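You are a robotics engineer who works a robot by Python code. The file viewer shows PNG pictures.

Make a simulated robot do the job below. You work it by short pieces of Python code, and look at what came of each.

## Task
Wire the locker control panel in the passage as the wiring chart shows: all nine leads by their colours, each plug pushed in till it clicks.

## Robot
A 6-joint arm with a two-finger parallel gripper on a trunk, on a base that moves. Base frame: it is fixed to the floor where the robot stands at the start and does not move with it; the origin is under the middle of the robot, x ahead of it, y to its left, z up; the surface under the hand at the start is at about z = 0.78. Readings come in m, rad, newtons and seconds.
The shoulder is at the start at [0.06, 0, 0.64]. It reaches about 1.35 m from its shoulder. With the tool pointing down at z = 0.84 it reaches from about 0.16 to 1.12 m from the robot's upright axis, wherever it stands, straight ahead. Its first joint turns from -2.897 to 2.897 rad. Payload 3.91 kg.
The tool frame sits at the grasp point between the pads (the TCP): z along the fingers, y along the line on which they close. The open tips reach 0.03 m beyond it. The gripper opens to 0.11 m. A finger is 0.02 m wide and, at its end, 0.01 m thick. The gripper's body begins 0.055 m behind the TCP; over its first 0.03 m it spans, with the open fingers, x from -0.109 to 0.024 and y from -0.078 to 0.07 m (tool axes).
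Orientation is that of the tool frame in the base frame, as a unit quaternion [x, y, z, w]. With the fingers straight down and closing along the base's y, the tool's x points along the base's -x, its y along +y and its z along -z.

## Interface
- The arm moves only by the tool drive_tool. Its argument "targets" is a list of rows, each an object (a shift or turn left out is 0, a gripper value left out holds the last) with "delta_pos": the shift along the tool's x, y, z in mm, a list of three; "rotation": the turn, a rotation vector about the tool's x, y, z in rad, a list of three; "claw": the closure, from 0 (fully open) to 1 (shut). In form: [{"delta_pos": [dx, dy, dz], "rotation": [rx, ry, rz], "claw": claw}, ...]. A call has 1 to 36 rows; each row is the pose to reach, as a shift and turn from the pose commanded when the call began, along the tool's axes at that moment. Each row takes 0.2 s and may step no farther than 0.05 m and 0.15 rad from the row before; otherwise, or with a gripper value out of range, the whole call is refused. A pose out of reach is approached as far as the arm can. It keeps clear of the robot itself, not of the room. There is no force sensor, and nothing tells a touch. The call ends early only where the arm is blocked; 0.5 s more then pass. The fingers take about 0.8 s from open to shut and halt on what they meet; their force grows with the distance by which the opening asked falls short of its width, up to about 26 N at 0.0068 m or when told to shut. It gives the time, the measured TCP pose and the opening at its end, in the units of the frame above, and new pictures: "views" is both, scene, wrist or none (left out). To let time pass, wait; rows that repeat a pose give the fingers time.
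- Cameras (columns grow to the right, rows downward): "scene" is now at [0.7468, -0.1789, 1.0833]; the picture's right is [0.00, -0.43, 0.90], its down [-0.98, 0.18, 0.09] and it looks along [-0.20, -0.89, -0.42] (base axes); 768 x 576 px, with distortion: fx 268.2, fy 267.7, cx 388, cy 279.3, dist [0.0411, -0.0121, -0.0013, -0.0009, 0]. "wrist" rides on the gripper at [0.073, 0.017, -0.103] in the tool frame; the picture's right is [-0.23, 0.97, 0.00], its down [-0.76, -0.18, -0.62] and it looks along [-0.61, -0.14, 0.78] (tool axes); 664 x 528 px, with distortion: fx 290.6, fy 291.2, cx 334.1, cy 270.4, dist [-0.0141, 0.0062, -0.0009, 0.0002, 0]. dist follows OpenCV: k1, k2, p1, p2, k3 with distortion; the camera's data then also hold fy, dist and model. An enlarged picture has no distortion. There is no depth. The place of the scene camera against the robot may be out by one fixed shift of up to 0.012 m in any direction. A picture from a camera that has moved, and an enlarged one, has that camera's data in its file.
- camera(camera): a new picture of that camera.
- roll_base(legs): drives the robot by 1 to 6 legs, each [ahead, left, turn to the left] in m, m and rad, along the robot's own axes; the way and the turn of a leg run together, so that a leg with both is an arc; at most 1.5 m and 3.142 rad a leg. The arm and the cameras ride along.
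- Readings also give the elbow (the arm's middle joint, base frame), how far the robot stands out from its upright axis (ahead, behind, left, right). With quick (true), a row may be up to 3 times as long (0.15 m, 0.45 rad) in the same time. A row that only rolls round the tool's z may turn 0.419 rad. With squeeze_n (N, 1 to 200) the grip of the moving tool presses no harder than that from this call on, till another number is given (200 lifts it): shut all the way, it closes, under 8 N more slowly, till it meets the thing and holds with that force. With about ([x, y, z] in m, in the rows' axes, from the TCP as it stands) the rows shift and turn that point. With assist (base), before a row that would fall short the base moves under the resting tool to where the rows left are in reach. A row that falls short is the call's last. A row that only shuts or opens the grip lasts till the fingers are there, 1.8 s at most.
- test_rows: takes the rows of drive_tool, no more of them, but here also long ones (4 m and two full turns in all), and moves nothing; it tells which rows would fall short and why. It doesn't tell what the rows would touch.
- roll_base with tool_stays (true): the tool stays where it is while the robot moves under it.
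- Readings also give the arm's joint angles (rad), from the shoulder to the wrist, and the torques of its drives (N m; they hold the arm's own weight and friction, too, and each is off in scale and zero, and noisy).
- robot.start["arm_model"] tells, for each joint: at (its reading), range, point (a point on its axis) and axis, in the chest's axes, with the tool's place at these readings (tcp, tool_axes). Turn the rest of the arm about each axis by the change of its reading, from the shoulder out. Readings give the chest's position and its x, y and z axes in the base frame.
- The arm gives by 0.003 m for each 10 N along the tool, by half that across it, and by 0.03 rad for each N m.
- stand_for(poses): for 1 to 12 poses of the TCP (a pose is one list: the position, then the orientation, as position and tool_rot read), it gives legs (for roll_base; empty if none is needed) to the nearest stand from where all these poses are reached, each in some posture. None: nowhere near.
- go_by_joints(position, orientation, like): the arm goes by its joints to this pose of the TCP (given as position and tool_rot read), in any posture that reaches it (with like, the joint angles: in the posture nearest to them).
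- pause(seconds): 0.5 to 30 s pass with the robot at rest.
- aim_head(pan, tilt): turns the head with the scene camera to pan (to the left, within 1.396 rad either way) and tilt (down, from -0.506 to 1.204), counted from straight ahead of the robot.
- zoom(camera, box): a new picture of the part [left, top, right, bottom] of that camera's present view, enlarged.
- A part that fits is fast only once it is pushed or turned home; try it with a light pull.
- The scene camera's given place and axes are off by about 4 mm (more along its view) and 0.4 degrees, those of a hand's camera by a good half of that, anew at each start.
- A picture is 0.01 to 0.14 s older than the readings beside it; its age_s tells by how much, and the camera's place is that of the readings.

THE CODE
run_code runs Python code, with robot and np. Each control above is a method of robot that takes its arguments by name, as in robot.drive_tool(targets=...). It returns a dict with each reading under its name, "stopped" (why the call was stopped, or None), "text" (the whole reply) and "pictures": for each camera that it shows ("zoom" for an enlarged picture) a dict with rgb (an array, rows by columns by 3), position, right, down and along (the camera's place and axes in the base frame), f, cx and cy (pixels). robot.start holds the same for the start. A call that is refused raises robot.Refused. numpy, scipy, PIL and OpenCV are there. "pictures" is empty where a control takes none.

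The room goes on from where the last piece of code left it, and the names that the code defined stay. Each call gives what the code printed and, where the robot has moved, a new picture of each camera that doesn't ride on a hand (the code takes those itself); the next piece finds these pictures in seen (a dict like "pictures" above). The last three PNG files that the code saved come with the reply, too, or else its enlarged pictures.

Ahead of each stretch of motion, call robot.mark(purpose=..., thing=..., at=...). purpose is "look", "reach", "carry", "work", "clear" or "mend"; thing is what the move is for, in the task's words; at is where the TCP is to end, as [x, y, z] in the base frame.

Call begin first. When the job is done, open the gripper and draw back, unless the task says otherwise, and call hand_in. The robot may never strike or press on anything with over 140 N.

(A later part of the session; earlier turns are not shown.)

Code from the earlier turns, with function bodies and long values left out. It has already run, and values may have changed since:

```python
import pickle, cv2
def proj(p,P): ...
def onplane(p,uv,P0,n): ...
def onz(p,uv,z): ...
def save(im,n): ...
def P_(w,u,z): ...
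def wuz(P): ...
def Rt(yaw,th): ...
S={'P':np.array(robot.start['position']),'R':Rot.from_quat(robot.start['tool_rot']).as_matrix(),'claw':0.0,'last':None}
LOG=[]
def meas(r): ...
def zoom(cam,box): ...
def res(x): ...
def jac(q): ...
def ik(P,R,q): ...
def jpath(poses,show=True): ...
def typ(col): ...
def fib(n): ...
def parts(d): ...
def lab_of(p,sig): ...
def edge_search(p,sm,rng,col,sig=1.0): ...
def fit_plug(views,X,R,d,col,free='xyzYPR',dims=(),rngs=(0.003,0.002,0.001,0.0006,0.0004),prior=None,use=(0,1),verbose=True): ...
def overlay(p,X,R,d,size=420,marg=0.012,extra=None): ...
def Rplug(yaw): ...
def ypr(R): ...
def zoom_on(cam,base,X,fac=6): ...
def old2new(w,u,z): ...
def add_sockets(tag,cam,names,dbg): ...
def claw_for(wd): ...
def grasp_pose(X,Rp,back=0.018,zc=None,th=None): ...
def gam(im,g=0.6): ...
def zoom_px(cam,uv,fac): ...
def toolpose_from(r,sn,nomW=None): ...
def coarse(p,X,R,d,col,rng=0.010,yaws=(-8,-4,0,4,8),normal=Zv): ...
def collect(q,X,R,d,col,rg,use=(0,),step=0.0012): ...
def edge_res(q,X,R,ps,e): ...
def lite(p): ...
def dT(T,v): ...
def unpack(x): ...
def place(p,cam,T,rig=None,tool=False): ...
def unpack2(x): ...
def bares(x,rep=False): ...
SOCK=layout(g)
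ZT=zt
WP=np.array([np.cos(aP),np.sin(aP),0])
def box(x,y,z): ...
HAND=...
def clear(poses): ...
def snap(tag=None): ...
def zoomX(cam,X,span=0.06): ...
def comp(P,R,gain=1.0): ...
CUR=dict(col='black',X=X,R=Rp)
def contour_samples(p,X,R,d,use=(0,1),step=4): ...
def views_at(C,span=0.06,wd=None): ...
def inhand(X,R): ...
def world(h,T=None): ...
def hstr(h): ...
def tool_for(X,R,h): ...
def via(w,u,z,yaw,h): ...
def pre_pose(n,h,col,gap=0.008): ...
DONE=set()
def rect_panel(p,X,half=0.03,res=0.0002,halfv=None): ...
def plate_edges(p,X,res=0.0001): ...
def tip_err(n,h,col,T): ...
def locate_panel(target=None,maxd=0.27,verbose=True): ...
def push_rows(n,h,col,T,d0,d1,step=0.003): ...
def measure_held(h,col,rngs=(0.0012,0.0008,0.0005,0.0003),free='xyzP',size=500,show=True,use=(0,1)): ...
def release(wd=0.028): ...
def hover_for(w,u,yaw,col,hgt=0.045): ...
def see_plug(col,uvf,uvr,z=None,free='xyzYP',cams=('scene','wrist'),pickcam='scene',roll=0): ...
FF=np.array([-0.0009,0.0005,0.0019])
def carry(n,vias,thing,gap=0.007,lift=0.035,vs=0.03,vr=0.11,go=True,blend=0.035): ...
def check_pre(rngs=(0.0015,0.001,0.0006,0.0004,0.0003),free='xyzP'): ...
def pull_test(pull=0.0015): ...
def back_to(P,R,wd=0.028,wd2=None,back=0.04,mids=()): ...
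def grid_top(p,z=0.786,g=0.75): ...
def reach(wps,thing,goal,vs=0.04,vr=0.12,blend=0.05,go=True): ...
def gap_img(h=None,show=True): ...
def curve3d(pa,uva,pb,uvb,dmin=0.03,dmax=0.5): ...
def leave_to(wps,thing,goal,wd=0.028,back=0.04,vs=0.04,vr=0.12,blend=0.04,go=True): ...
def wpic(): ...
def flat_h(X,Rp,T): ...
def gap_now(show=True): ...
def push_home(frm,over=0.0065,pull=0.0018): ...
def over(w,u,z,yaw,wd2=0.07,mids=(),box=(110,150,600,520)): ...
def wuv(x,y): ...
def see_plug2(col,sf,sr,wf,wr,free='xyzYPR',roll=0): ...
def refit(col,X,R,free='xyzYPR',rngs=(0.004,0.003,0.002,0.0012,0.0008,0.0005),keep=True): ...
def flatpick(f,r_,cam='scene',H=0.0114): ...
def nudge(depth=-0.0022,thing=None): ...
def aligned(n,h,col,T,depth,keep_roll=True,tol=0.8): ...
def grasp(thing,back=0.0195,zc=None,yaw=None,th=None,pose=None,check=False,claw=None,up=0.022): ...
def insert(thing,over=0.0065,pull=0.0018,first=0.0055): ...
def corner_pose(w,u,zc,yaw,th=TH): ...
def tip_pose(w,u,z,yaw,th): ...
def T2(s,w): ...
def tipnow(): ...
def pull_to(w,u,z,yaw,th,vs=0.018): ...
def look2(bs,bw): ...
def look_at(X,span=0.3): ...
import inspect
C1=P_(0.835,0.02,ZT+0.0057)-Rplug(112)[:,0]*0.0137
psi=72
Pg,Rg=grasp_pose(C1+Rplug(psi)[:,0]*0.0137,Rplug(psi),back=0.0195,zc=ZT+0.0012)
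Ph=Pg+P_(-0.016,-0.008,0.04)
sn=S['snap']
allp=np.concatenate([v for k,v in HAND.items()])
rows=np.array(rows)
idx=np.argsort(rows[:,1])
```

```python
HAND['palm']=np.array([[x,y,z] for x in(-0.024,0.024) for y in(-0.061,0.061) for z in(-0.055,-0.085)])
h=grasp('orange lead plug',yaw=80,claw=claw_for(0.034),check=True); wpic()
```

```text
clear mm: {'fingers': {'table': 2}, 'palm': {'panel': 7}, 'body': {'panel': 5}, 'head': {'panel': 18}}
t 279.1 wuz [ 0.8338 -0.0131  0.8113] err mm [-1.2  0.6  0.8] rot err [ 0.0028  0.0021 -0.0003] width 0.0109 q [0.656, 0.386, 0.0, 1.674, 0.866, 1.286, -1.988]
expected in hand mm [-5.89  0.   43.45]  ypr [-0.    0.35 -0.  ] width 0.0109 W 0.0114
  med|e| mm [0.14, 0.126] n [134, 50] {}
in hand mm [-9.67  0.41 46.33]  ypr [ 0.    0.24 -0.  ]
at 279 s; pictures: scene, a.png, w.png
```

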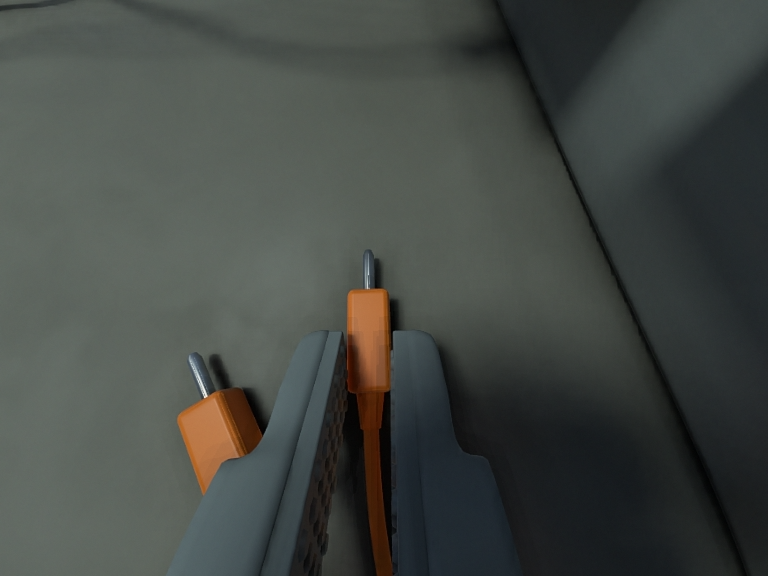

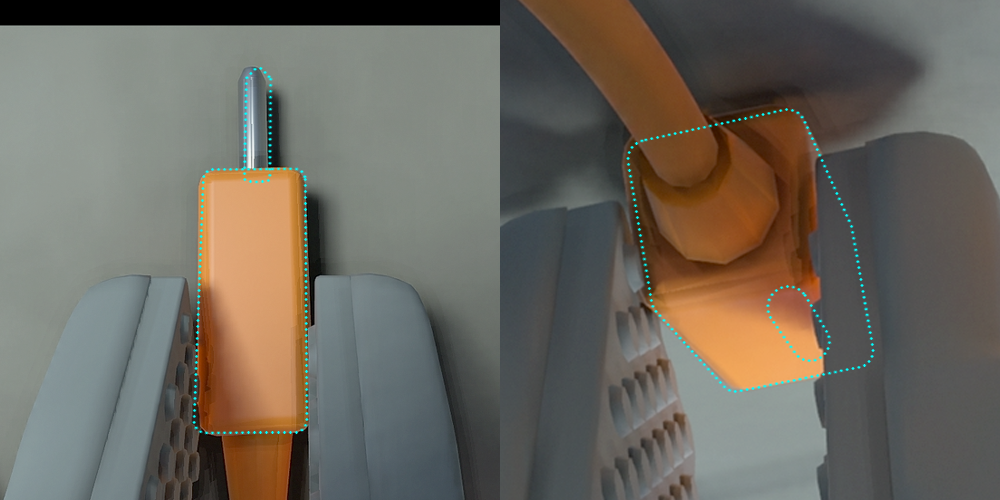

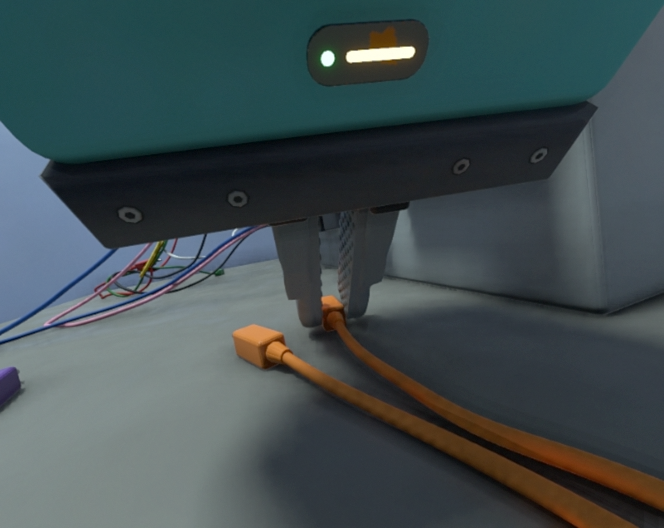

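```python
h2,vs=measure_held(CUR['h'],'orange',rngs=(0.001,0.0008,0.0005,0.0003),free='xyzYP')
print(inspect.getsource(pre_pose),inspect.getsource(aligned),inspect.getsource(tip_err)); print(FF)
carry('6',[(0.80,0.03,0.86,65),(0.77,0.09,0.97,25)],'orange lead plug',lift=0.025,go=False)
```

```text
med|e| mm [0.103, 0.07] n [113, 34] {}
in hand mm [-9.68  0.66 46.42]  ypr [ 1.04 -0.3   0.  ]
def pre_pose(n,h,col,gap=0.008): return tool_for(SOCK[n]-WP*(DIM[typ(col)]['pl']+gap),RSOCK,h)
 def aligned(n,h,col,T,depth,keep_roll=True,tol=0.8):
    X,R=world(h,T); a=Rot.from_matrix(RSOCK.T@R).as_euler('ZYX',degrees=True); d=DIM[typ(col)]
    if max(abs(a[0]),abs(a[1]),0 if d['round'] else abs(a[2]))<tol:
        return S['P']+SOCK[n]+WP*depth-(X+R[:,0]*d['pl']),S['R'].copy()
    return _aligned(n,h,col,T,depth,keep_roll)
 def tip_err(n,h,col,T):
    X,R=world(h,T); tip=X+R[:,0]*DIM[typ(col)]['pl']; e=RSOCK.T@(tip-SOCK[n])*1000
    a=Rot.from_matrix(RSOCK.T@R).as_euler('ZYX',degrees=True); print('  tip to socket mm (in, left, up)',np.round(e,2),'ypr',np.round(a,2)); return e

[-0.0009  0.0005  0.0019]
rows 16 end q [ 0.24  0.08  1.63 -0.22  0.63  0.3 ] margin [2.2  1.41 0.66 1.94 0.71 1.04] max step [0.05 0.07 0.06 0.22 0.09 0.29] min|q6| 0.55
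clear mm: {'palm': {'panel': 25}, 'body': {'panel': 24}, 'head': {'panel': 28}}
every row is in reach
at 279 s; pictures: scene, a.png
```

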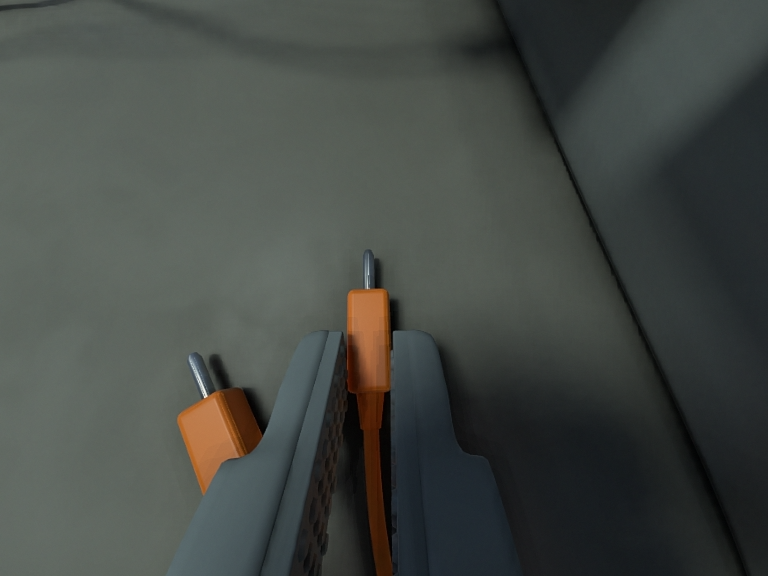

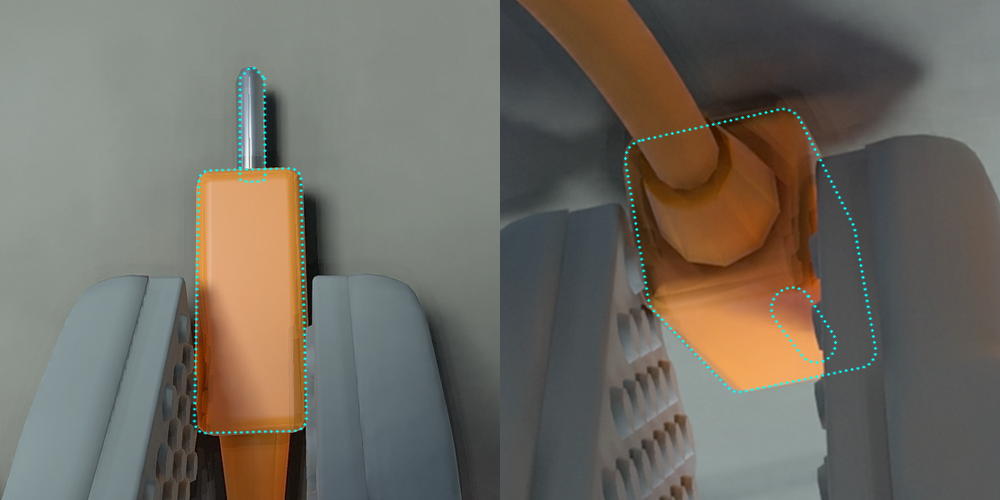

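```python
print({k:wuz(v) for k,v in SOCK.items() if k in('NET','ROUTER','SCAN','6')})
CUR['h']=h2
carry('6',[(0.805,0.025,0.87,62),(0.785,0.07,0.995,25)],'orange lead plug to socket 6',lift=0.02,vr=0.10); wpic()
```

```text
{'6': array([0.8978, 0.1391, 1.0372]), 'SCAN': array([0.8976, 0.2441, 0.9602]), 'NET': array([0.8977, 0.1541, 0.9602]), 'ROUTER': array([0.8978, 0.1291, 0.8562])}
rows 17 end q [ 0.23  0.09  1.62 -0.24  0.65  0.33] margin [2.2  1.43 0.72 1.96 0.72 1.04] max step [0.06 0.06 0.05 0.2  0.07 0.28] min|q6| 0.59
clear mm: {'palm': {'panel': 22}, 'body': {'panel': 22}, 'head': {'panel': 27}}
every row is in reach
t 283.0 wuz [0.8362 0.1385 1.0622] err mm [-1.  -0.1  2.1] rot err [ 0.0016 -0.0056  0.0026] width 0.0109 q [0.232, 0.072, 0.0, 1.625, -0.234, 0.646, 0.323]
  med|e| mm [0.097, 0.087] n [116, 36] {}
in hand mm [-9.61  0.58 46.55]  ypr [ 1.04 -0.97  0.  ]
   scene E off [-1.66 -1.05] size 21.48 19.29 q 1.0 ok
   scene 4 off [-0.31 -0.11] size 21.37 19.22 q 1.0 ok
   scene 6 off [-0.7  -0.35] size 21.23 19.28 q 1.0 ok
   wrist F off [-0.66 -0.09] size 21.29 19.22 q 1.0 ok
   wrist E off [-0.84  0.01] size 21.29 19.23 q 1.0 ok
   wrist D off [-0.87  0.19] size 21.3 19.23 q 1.0 ok
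   wrist 3 off [-0.46  0.34] size 21.1 19.27 q 1.0 ok
   wrist 4 off [-0.49  0.31] size 21.36 19.22 q 1.0 ok
  pose corr mm [ 0.29  0.67 -0.24] mrad [-0.9  0.4  0. ] n 8 max res 1.0
  tip to socket mm (in, left, up) [-6.94  0.74 -0.21] ypr [ 0.28 -0.87  0.09]
at 284 s; pictures: scene, a.png, w.png
```

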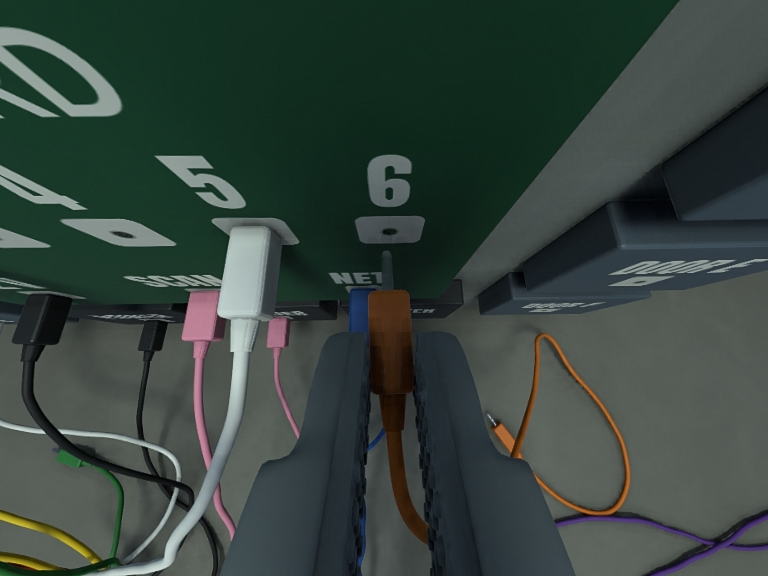

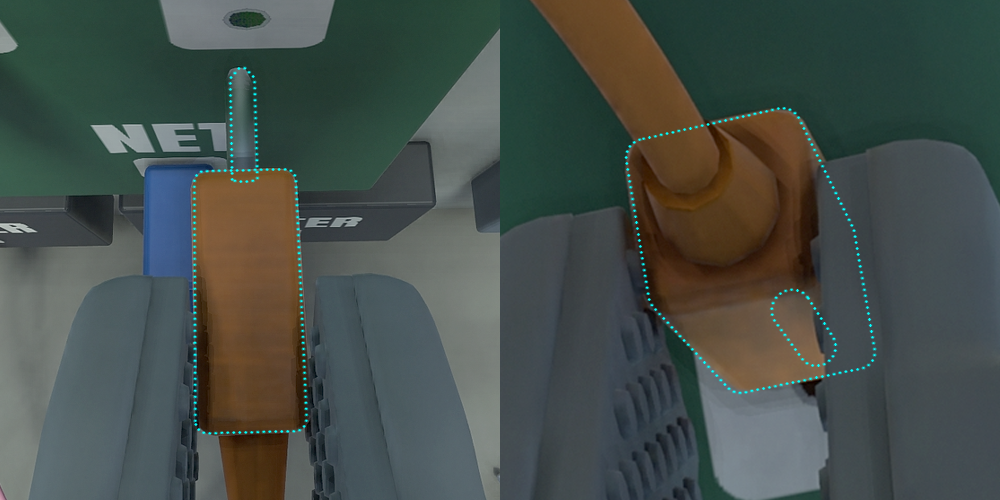

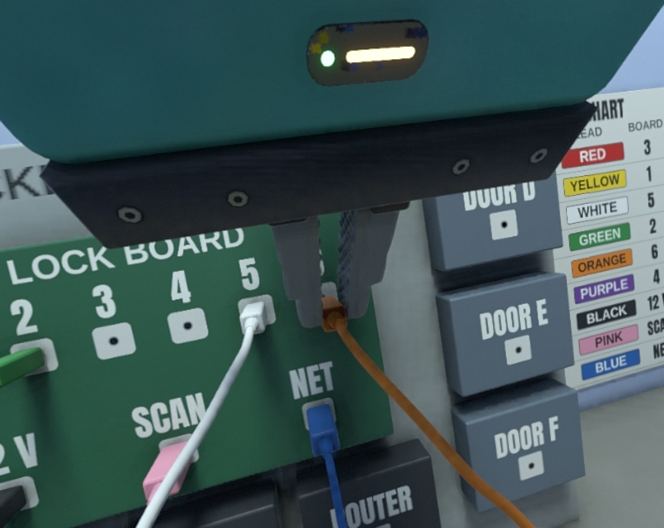

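```python
print(insert('orange plug into socket 6')); wpic()
```

```text
t 285.2 wuz [0.8471 0.1389 1.0628] err mm [-2.9  0.8  1.6] rot err [ 0.0014  0.0004 -0.002 ] width 0.0109 q [0.236, 0.096, 0.0, 1.59, -0.229, 0.675, 0.321]
  depth by reading mm 3.46
t 286.4 wuz [0.8568 0.1395 1.0628] err mm [-7.9  1.3  1.6] rot err [-0.0011  0.009  -0.0001] width 0.0109 q [0.237, 0.119, 0.0, 1.562, -0.218, 0.693, 0.309]
  med|e| mm [0.104, 0.036] n [71, 33] {}
in hand mm [-9.66  0.38 46.36]  ypr [ 1.04 -1.45  0.  ]
  pose corr mm [0.51 0.47 0.82] mrad [0.2 0.5 0.4] n 5 max res 0.2
  tip to socket mm (in, left, up) [13.69  0.03  0.25] ypr [-0.18  0.45 -0.01]
  GAP mm 0.31 torques [0.88, -25.58, 0.14, -24.97, -0.56, -4.37, -0.17]
  face ahead of the plug body, mm (left, right): [[0.15], [0.15]]
t 287.4 wuz [0.857  0.1396 1.0632] err mm [0.7 1.5 2. ] rot err [ 0.0011 -0.0061  0.0017] width 0.0109 q [0.237, 0.108, 0.0, 1.576, -0.229, 0.668, 0.319]
  med|e| mm [0.079, 0.049] n [69, 33] {}
in hand mm [-9.65  0.34 46.31]  ypr [ 1.04 -1.5   0.  ]
  pose corr mm [0.09 0.37 0.23] mrad [0.4 1.1 0.1] n 7 max res 1.7
  tip to socket mm (in, left, up) [13.62  0.05  0.4 ] ypr [-0.18 -0.58  0.12]
  GAP mm 0.38 torques [-1.69, -33.47, 0.26, -18.85, 0.03, 0.34, -0.14]
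  face ahead of the plug body, mm (left, right): [[0.2], [0.2]]
DONE 6
True
at 287 s; pictures: scene, g.png, w.png
```

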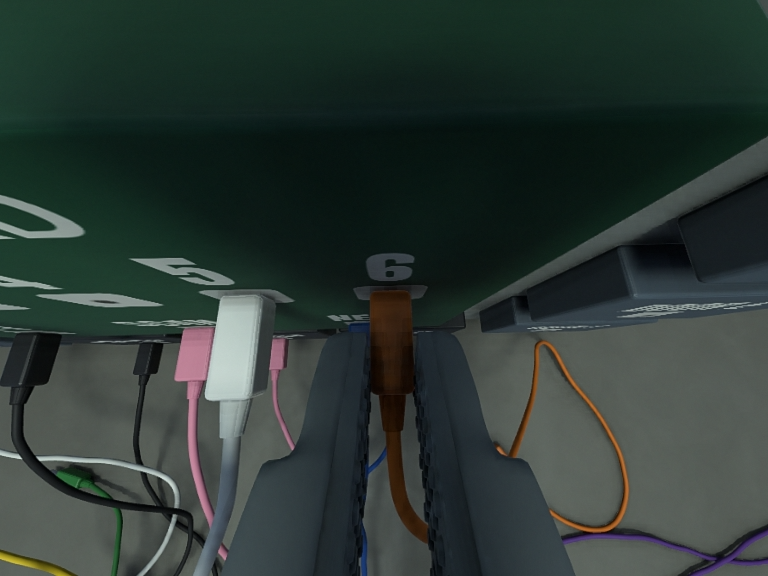

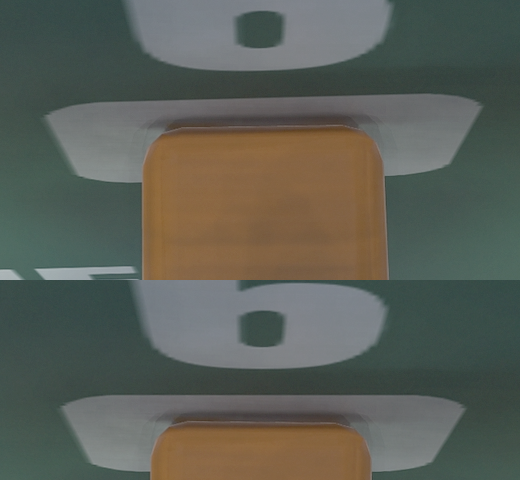

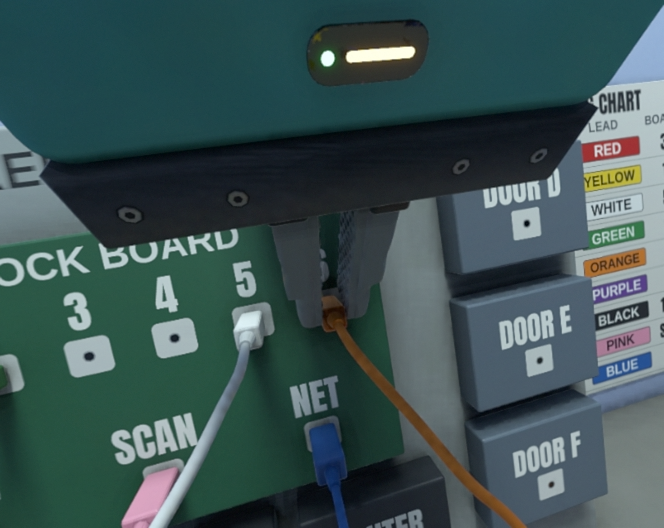

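```python
Ph,Rh,Pg=hover_for(0.686,0.038,100,'purple')
r=leave_to([(P_(0.735,0.11,1.09),Rt(12,47)),(P_(0.645,0.0,0.975),Rt(62,47))],'purple lead plug',Pg,wd=0.026); wpic()
```

```text
rows 12 end q [ 0.7  -0.06  1.94  0.87  1.22 -1.67] margin [2.16 1.34 0.62 2.   0.79 1.34] max step [0.06 0.07 0.07 0.2  0.1  0.27] min|q6| 0.66
clear mm: {}
every row is in reach
t 290.9 wuz [ 0.6436 -0.0001  0.9756] err mm [-1.4 -0.1  0.6] rot err [ 0.0065 -0.0012  0.0027] width 0.0259 q [0.712, -0.073, 0.0, 1.944, 0.873, 1.232, -1.672]
at 291 s; pictures: scene, w.png
```

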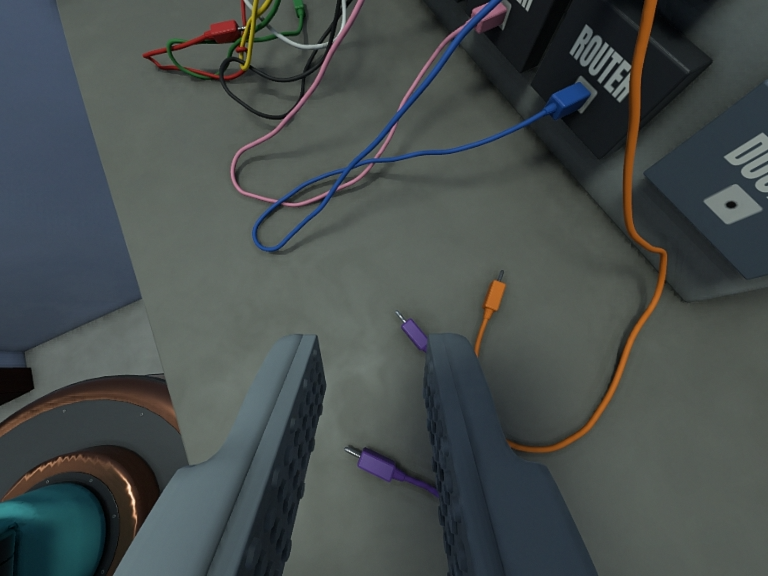

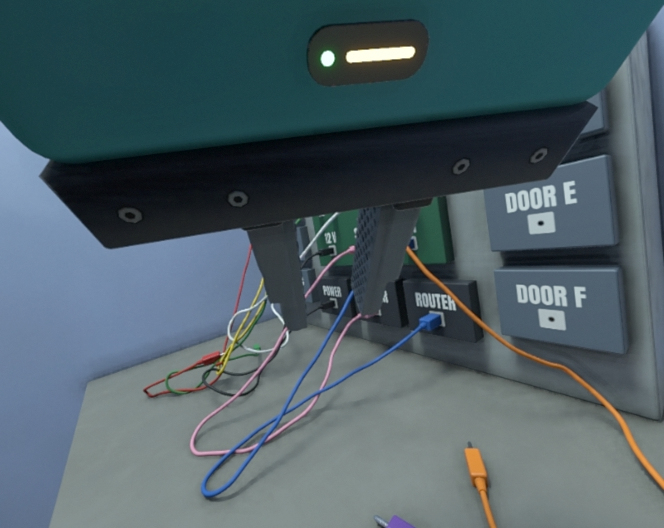

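```python
sn=S['snap']
c=curve3d(sn['scene'],[(650,10),(638,70),(631,140),(628,200),(636,240),(662,256),(658,295),(635,335),(615,380)],sn['wrist'],[wuv(*p) for p in [(410,250),(430,278),(455,300),(485,330),(520,353),(563,368),(590,390),(620,420),(640,455),(660,485)]],dmin=0.05,dmax=0.4)
print(c)
print([wuz(onz(sn['scene'],p,ZT+0.002))[:2] for p in [(615,380),(590,425),(545,450),(510,445),(478,355)]])
print('O2',flatpick((498,282),(491,309)),'P1',flatpick((408,322),(426,347)),'P2',flatpick((362,455),(393,470)))
look_at(P_(0.72,0.0,0.785),0.25)
```

```text
[[ 0.8239  0.0917  0.9495  0.0664]
 [ 0.9245  0.1155  0.8738  0.0193]
 [ 0.765   0.0424  0.9532  0.0592]
 [ 0.856   0.0341  0.8613  0.1073]
 [ 0.8483  0.0077  0.8532  0.0269]
 [ 0.8813 -0.0132  0.8296  0.0037]
 [ 0.8283 -0.0278  0.8579  0.0053]
 [ 0.8485 -0.0608  0.7959  0.139 ]
 [ 0.7332 -0.0314  0.9138  0.1478]]
[array([ 0.8184, -0.0859]), array([ 0.7773, -0.1028]), array([ 0.7343, -0.1004]), array([ 0.712 , -0.0849]), array([ 0.7284, -0.0156])]
O2 (array([0.7779, 0.0311]), 41.9, 26.7) P1 (array([0.6871, 0.038 ]), 96.8, 26.2) P2 (array([ 0.6061, -0.0338]), 129.6, 25.6)
at 291 s; pictures: a.png
```

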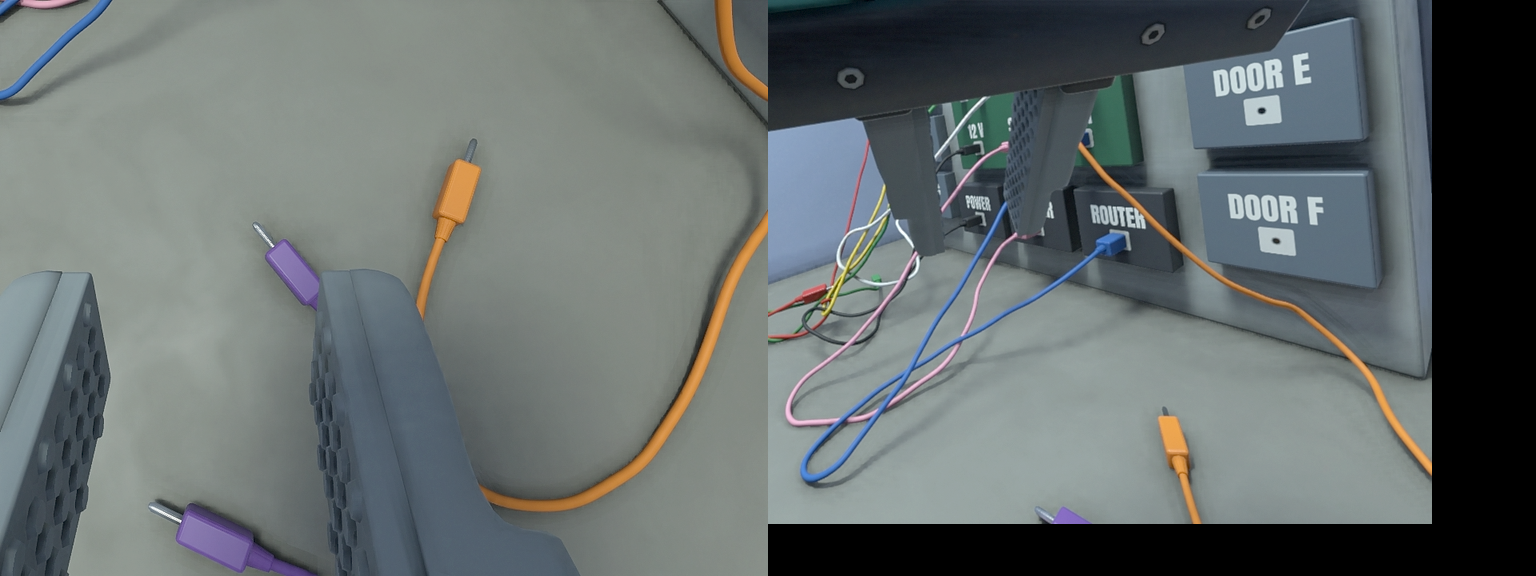

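```python
Ph,Rh,Pg=hover_for(0.687,0.038,96,'purple',0.04)
r=reach([(Ph,Rh,claw_for(0.03))],'purple lead plug',Pg,vs=0.03); wpic()
```

```text
rows 7 end q [ 0.67  0.21  1.86  0.76  1.47 -2.17] margin [2.16 1.43 0.63 2.   0.54 0.84] max step [0.01 0.05 0.02 0.03 0.05 0.1 ] min|q6| 1.25
clear mm: {}
every row is in reach
t 292.9 wuz [0.6887 0.0045 0.8503] err mm [-1.9  0.4  0.9] rot err [0.0023 0.0015 0.0049] width 0.0299 q [0.67, 0.204, 0.0, 1.861, 0.759, 1.478, -2.173]
at 293 s; pictures: scene, w.png
```

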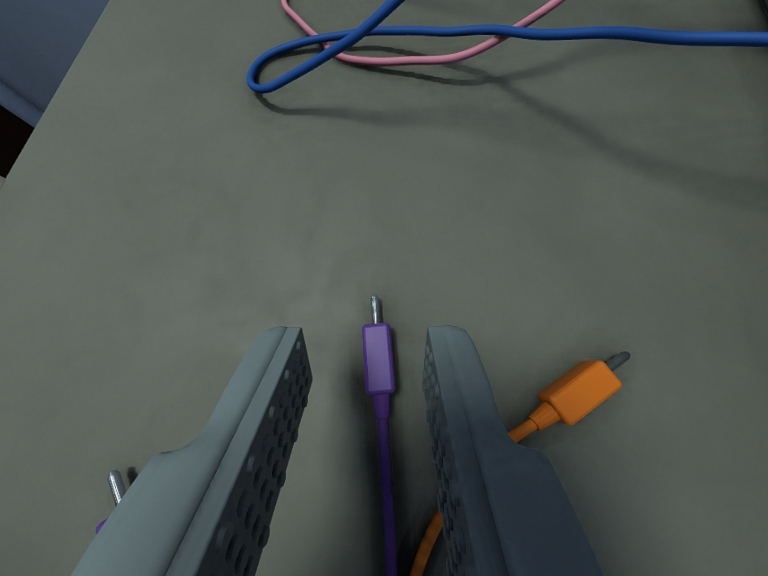

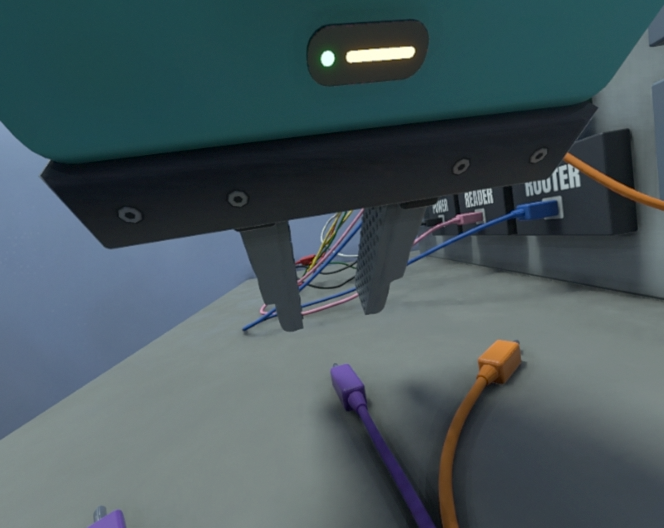

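```python
X,R=see_plug('purple',(377,326),(381,390))
z=zoom('scene',[330,470,480,576]); save(gam(z['rgb'],0.55),'b.png')
```

```text
med|e| mm [0.098, 0.096] n [169, 118] {}
purple front [0.6855 0.0391 0.7857] ypr [100.5    0.52  -0.  ] centre above table 5.19
at 293 s; pictures: a.png, b.png
```

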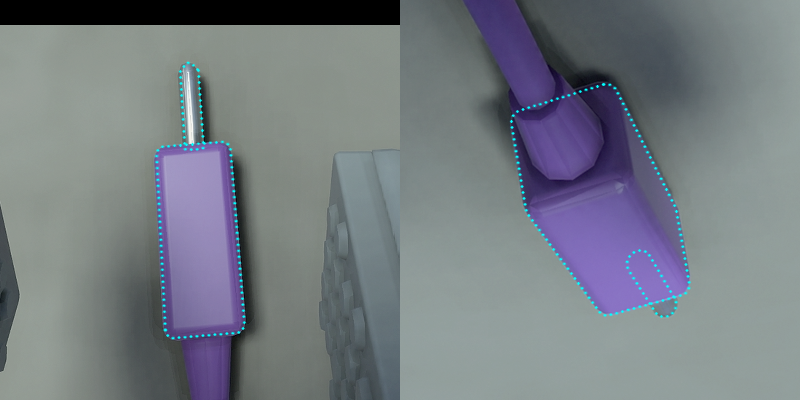

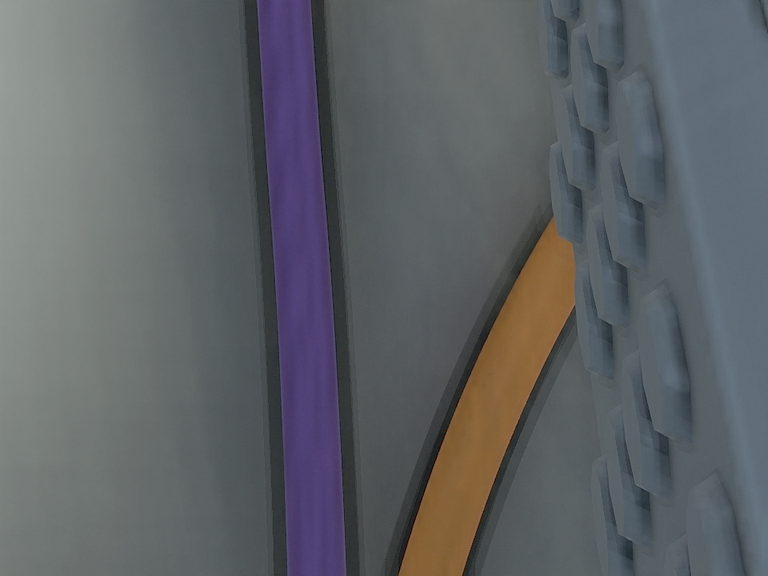

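```python
h=grasp('purple lead plug',check=True); wpic()
carry('F',[(0.725,0.02,0.86,62),(0.80,0.0,0.885,14)],'purple lead plug to DOOR F',lift=0.03,vr=0.10,go=False)
```

```text
clear mm: {'fingers': {'table': 1}, 'cam': {'table': 29}}
t 294.6 wuz [0.6928 0.0041 0.8093] err mm [-0.9 -0.6  0.1] rot err [0.0029 0.0035 0.0019] width 0.0108 q [0.661, 0.251, 0.0, 1.874, 0.735, 1.468, -2.253]
expected in hand mm [-6.09  0.   41.78]  ypr [-0.    0.61 -0.  ] width 0.0108 W 0.0114
  med|e| mm [0.122, 0.102] n [89, 41] {}
in hand mm [-6.15 -0.03 41.27]  ypr [-0.   -0.46 -0.  ]
rows 21 end q [ 0.45  0.13  1.87  0.09  0.33 -0.11] margin [2.17 1.48 0.58 1.93 0.53 0.77] max step [0.03 0.04 0.03 0.21 0.08 0.27] min|q6| 0.33
clear mm: {'fingers': {'panel': 25}, 'head': {'panel': 21}}
every row is in reach
at 295 s; pictures: scene, a.png, w.png
```

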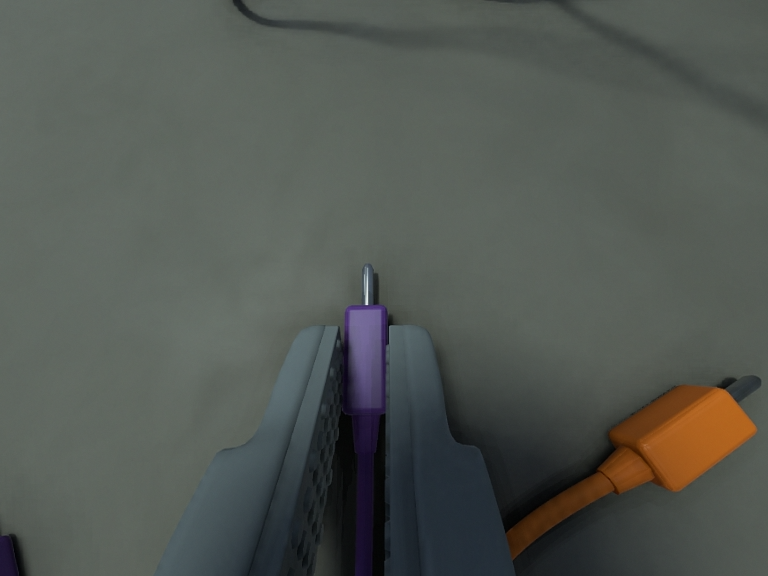

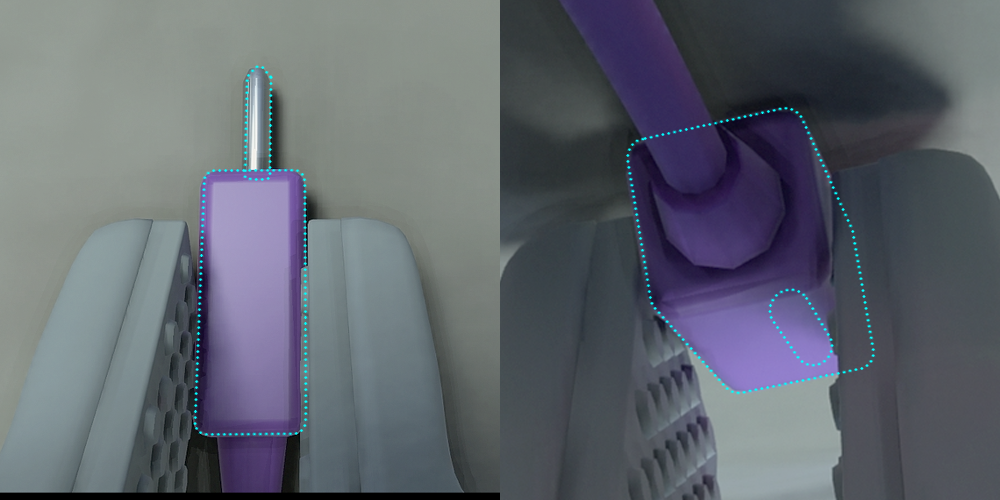

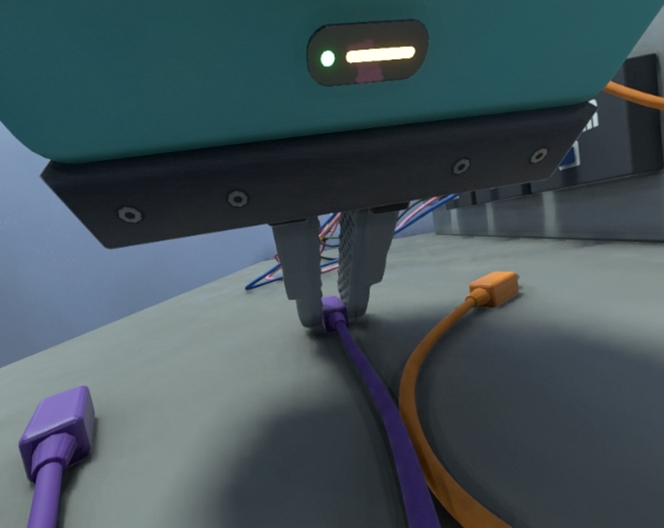

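```python
carry('F',[(0.72,0.02,0.875,62),(0.80,0.0,0.888,14)],'purple lead plug to DOOR F',lift=0.05,vr=0.10); wpic()
```

```text
rows 22 end q [ 0.45  0.13  1.87  0.09  0.33 -0.11] margin [2.17 1.48 0.58 1.94 0.51 0.77] max step [0.03 0.04 0.03 0.2  0.08 0.27] min|q6| 0.33
clear mm: {'fingers': {'panel': 25}, 'head': {'panel': 21}}
every row is in reach
t 299.6 wuz [ 0.8424 -0.0005  0.8962] err mm [-1.3  1.   1. ] rot err [ 0.0053 -0.0033  0.0045] width 0.0109 q [0.456, 0.12, 0.0, 1.874, 0.117, 0.33, -0.141]
  med|e| mm [0.123, 0.087] n [88, 41] {}
in hand mm [-6.06 -0.05 41.36]  ypr [-0.   -0.61 -0.  ]
   scene F off [-0.65 -0.4 ] size 21.29 19.19 q 1.0 ok
  pose corr mm [0.14 0.62 0.05] mrad [ 0.1 -0.1  0.3] n 1 max res 0.1
  tip to socket mm (in, left, up) [-6.74  1.46 -1.33] ypr [ 0.32 -0.27  0.28]
at 300 s; pictures: scene, a.png, w.png
```

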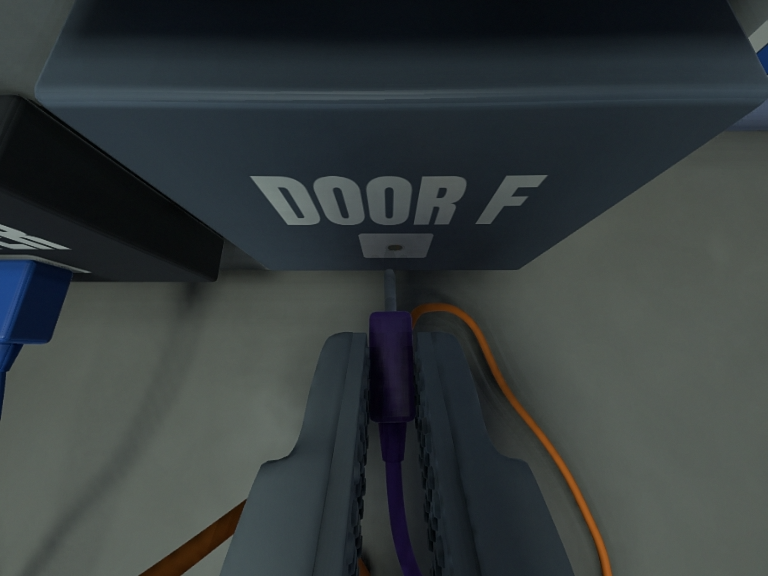

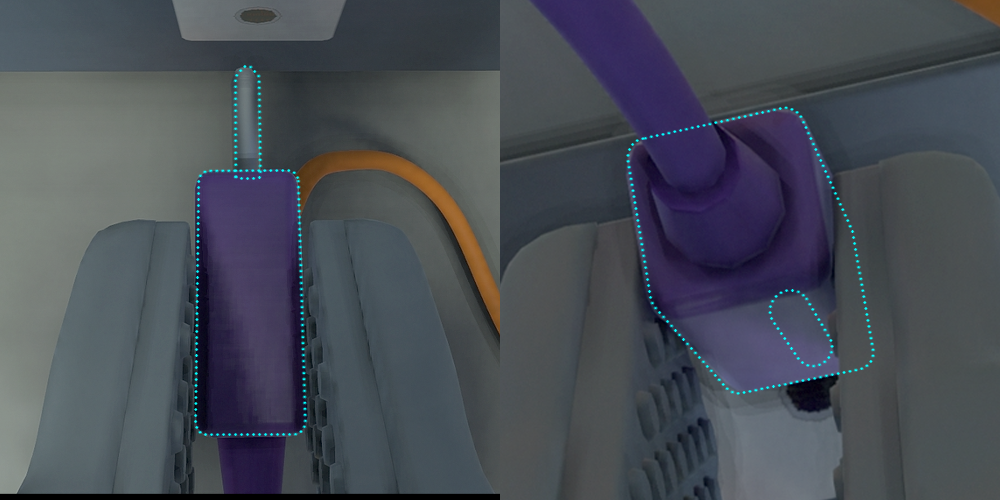

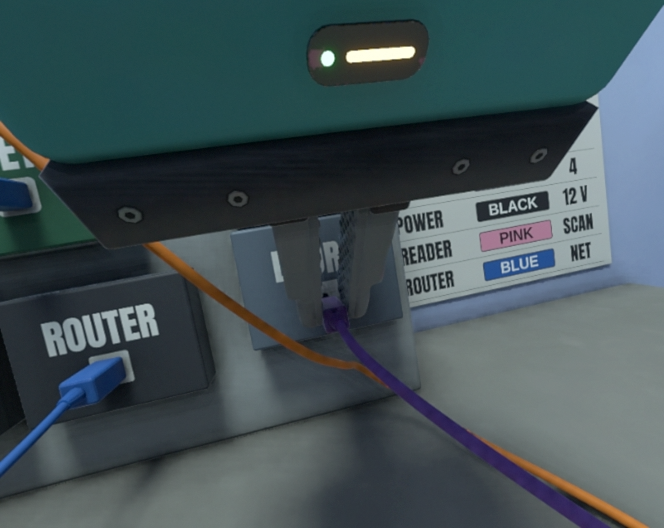

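```python
nudge(thing='purple plug into DOOR F')
v=zoomX('wrist',SOCK['F'],0.04); q=place(lite(v),'wrist',CUR['T']); im=gam(v['rgb'],0.5).copy(); p=proj(q,SOCK['F']); cv2.drawMarker(im,(int(p[0]),int(p[1])),(0,255,0),0,14,1); save(im,'b.png')
```

```text
t 300.4 wuz [ 0.8476 -0.0013  0.897 ] err mm [-0.7  1.6  0.5] rot err [ 0.0053 -0.0033  0.0045] width 0.0109 q [0.459, 0.127, 0.0, 1.864, 0.122, 0.335, -0.147]
  med|e| mm [0.092, 0.081] n [89, 41] {}
in hand mm [-6.07 -0.07 41.35]  ypr [-0.   -0.62 -0.  ]
   scene F off [-0.2  -1.15] size 21.39 19.29 q 0.82 ok
  pose corr mm [0.36 0.2  0.11] mrad [ 0.  -0.1  0.1] n 1 max res 0.1
  tip to socket mm (in, left, up) [-2.09 -0.27  0.3 ] ypr [ 0.28 -0.26  0.3 ]
at 300 s; pictures: scene, a.png, b.png
```

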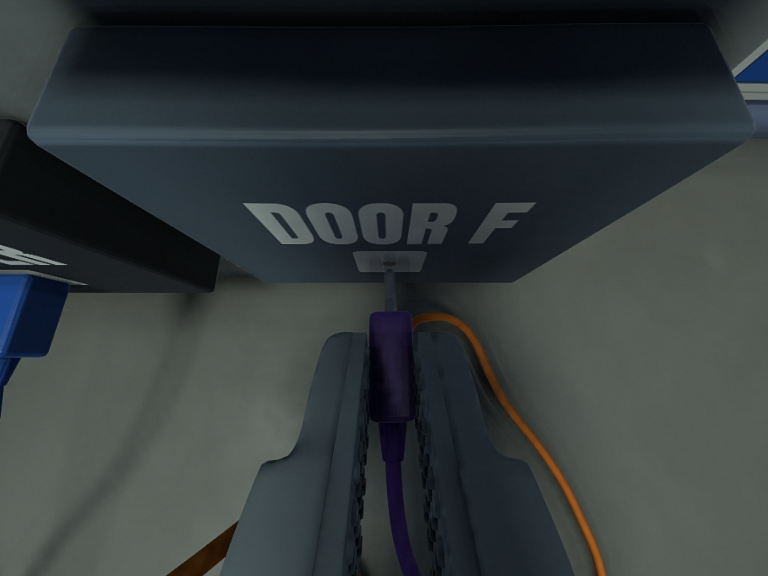

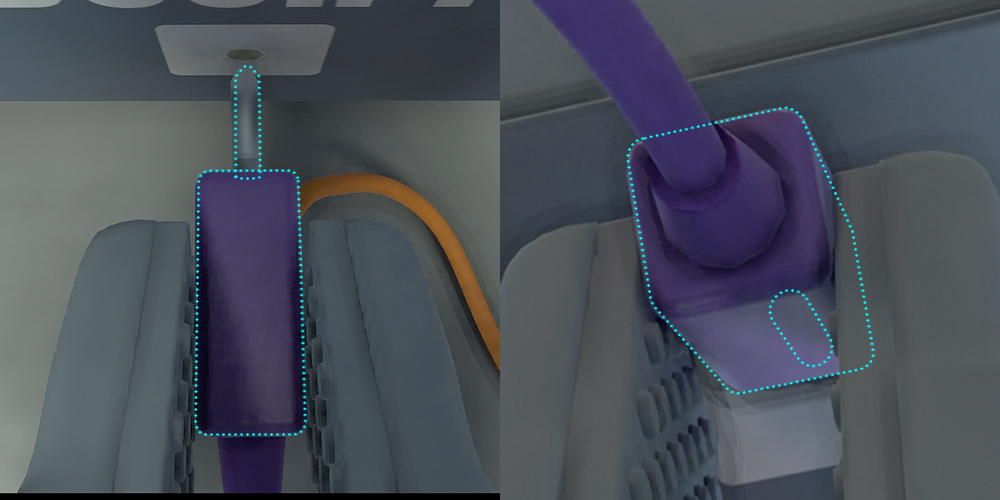

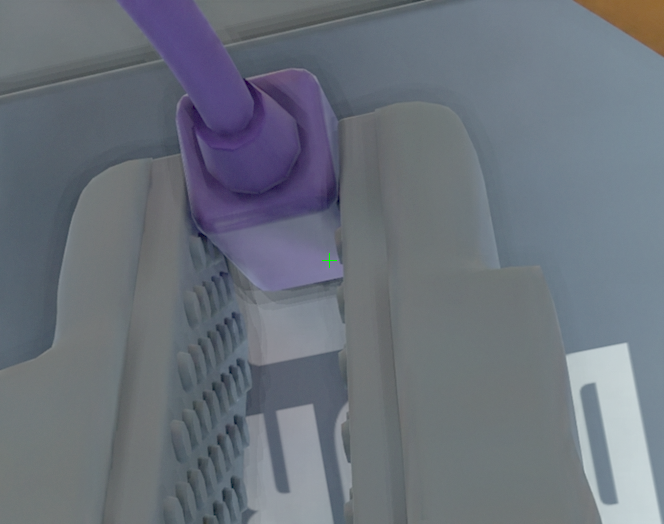

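```python
for p in [(265,364),(300,358),(335,352)]:
    Xe=onplane(q,p,SOCK['F'],WP); print(np.round(wuz(Xe-SOCK['F'])*1000,2))
```

```text
[ 0.02 -8.49  9.36]
[ 0.01 -4.77  9.46]
[ 0.   -1.08  9.56]
at 300 s; pictures: none, as the robot has not moved
```

```python
print(insert('purple plug into DOOR F')); wpic()
```

```text
t 301.3 wuz [ 0.8526 -0.0013  0.8973] err mm [-3.2  1.3  1.1] rot err [ 0.0053 -0.0033  0.0045] width 0.0108 q [0.457, 0.138, 0.0, 1.85, 0.117, 0.337, -0.141]
  depth by reading mm 2.9
  med|e| mm [0.073, 0.068] n [45, 42] {}
in hand mm [-6.1  -0.05 41.28]  ypr [-0.   -0.72 -0.  ]
  pose corr mm [0.37 0.33 0.08] mrad [ 0.1 -0.1  0.1] n 1 max res 0.1
  tip to socket mm (in, left, up) [ 4.12 -0.23  0.48] ypr [ 0.26 -0.39  0.27]
  GAP mm 9.88 torques [-0.05, -31.3, 0.43, -20.85, 0.06, -1.36, -0.26]
  face ahead of the plug body, mm (left, right): [[2.7], [4.7, 4.4, 3.85, 2.5, 2.2, 2.0, 1.8, -1.6, -1.9, -2.1, -2.9, -3.05, -3.25]]
t 302.3 wuz [ 0.863  -0.0018  0.8977] err mm [-7.5  0.8  1.5] rot err [ 0.0028  0.0109 -0.0021] width 0.0108 q [0.456, 0.157, 0.0, 1.822, 0.096, 0.36, -0.119]
  med|e| mm [0.092, 0.07] n [45, 42] {}
in hand mm [-6.11 -0.11 41.19]  ypr [-0.   -0.94 -0.  ]
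  pose corr mm [0. 0. 0.] mrad [0. 0. 0.] n 0 max res None
  tip to socket mm (in, left, up) [13.62 -1.07  0.31] ypr [0.01 0.2  0.22]
  GAP mm 0.38 torques [-2.09, -29.78, -0.4, -25.83, 0.29, -3.86, -0.29]
  face ahead of the plug body, mm (left, right): [[0.2, -3.45], [0.15]]
t 303.0 wuz [ 0.8625 -0.0002  0.8968] err mm [0.4 2.4 0.6] rot err [ 0.0034 -0.0083  0.0011] width 0.0108 q [0.456, 0.15, 0.0, 1.836, 0.112, 0.333, -0.134]
  med|e| mm [0.094, 0.053] n [44, 42] {}
in hand mm [-6.11 -0.1  41.15]  ypr [-0.   -0.95 -0.  ]
  pose corr mm [0. 0. 0.] mrad [0. 0. 0.] n 0 max res None
  tip to socket mm (in, left, up) [13.01 -0.18  0.53] ypr [ 0.11 -0.88  0.2 ]
  GAP mm 0.99 torques [-1.22, -33.27, 0.05, -16.19, 0.5, 0.75, -0.48]
  face ahead of the plug body, mm (left, right): [[0.2], [0.2]]
CAME OUT
False
at 303 s; pictures: scene, g.png, w.png
```

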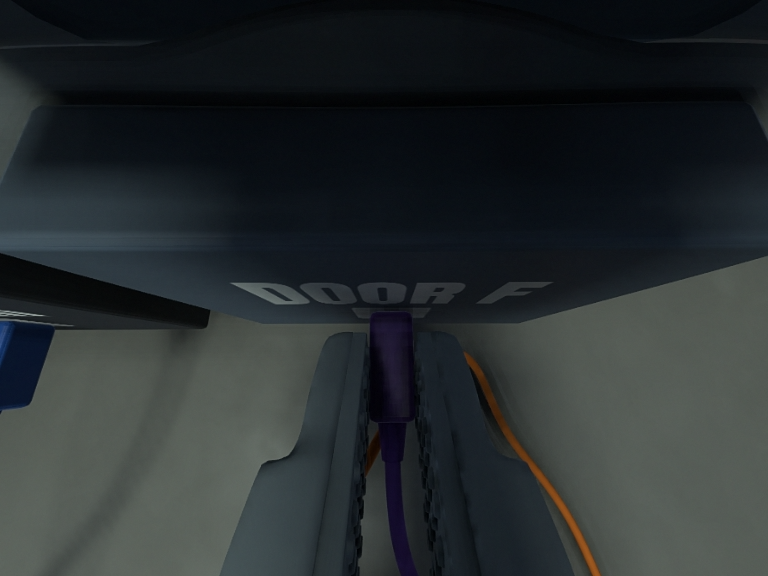

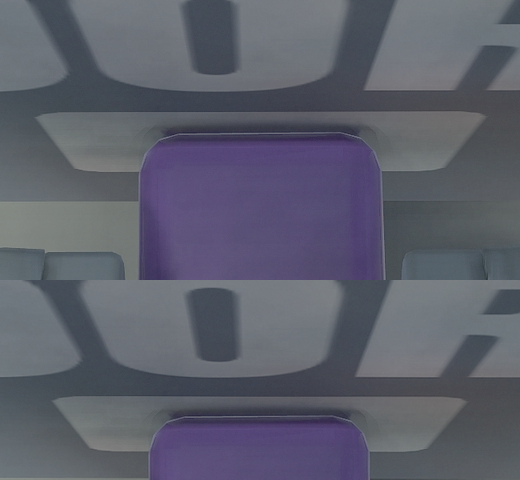

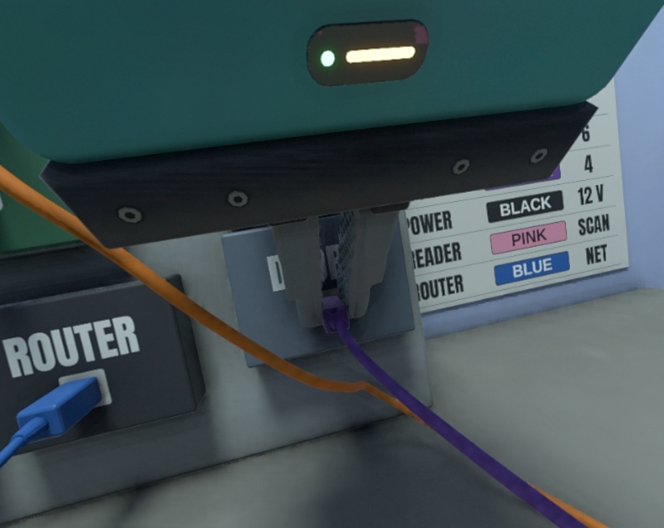

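```python
DONE.add('F')
Ph,Rh,Pg=hover_for(0.778,0.031,32,'orange',0.075)
r=leave_to([(P_(0.785,0.005,0.925),Rt(12,47)),(Ph,Rh)],'orange lead plug',Pg,wd=0.028,vs=0.03); wpic()
```

```text
rows 8 end q [ 0.57  0.04  2.01  0.93  0.64 -1.35] margin [2.29 1.5  0.56 1.93 1.37 1.65] max step [0.02 0.04 0.04 0.2  0.07 0.27] min|q6| 0.35
clear mm: {}
every row is in reach
t 305.5 wuz [0.7486 0.013  0.8853] err mm [-0.5  0.1  0.9] rot err [-0.0026 -0.0017 -0.0016] width 0.0281 q [0.572, 0.024, 0.0, 2.012, 0.93, 0.642, -1.358]
at 306 s; pictures: scene, w.png
```

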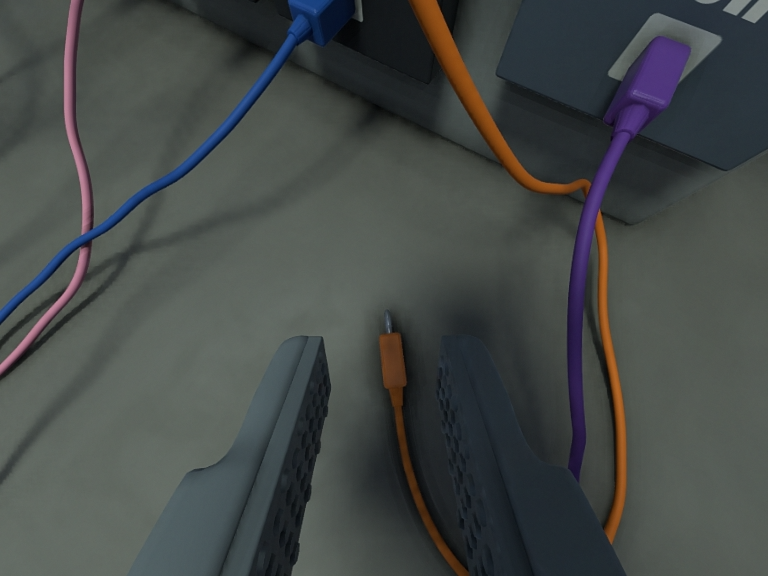

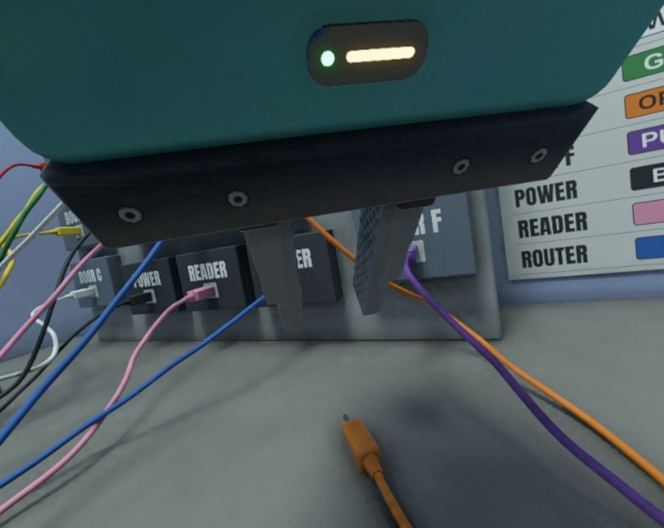

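```python
X,R=see_plug('orange',(390,335),(395,384))
sn=S['snap']
print(curve3d(sn['scene'],[(612,160),(590,215),(576,290),(575,360),(577,440)],sn['wrist'],[wuv(*p) for p in [(412,270),(440,310),(480,350),(520,390),(555,432),(610,480),(660,520)]],dmin=0.05,dmax=0.3))
```

```text
med|e| mm [0.184, 0.093] n [168, 144] {}
orange front [0.7801 0.031  0.7861] ypr [38.41  0.39  0.  ] centre above table 5.52
[[ 0.8627 -0.0055  0.863   1.6325]
 [ 0.8625 -0.0169  0.8379  0.0387]
 [ 0.8277 -0.023   0.8395  1.6643]
 [ 0.7984 -0.0242  0.8531  0.0744]
 [ 0.7833 -0.0627  0.8061  0.0138]]
at 306 s; pictures: a.png
```

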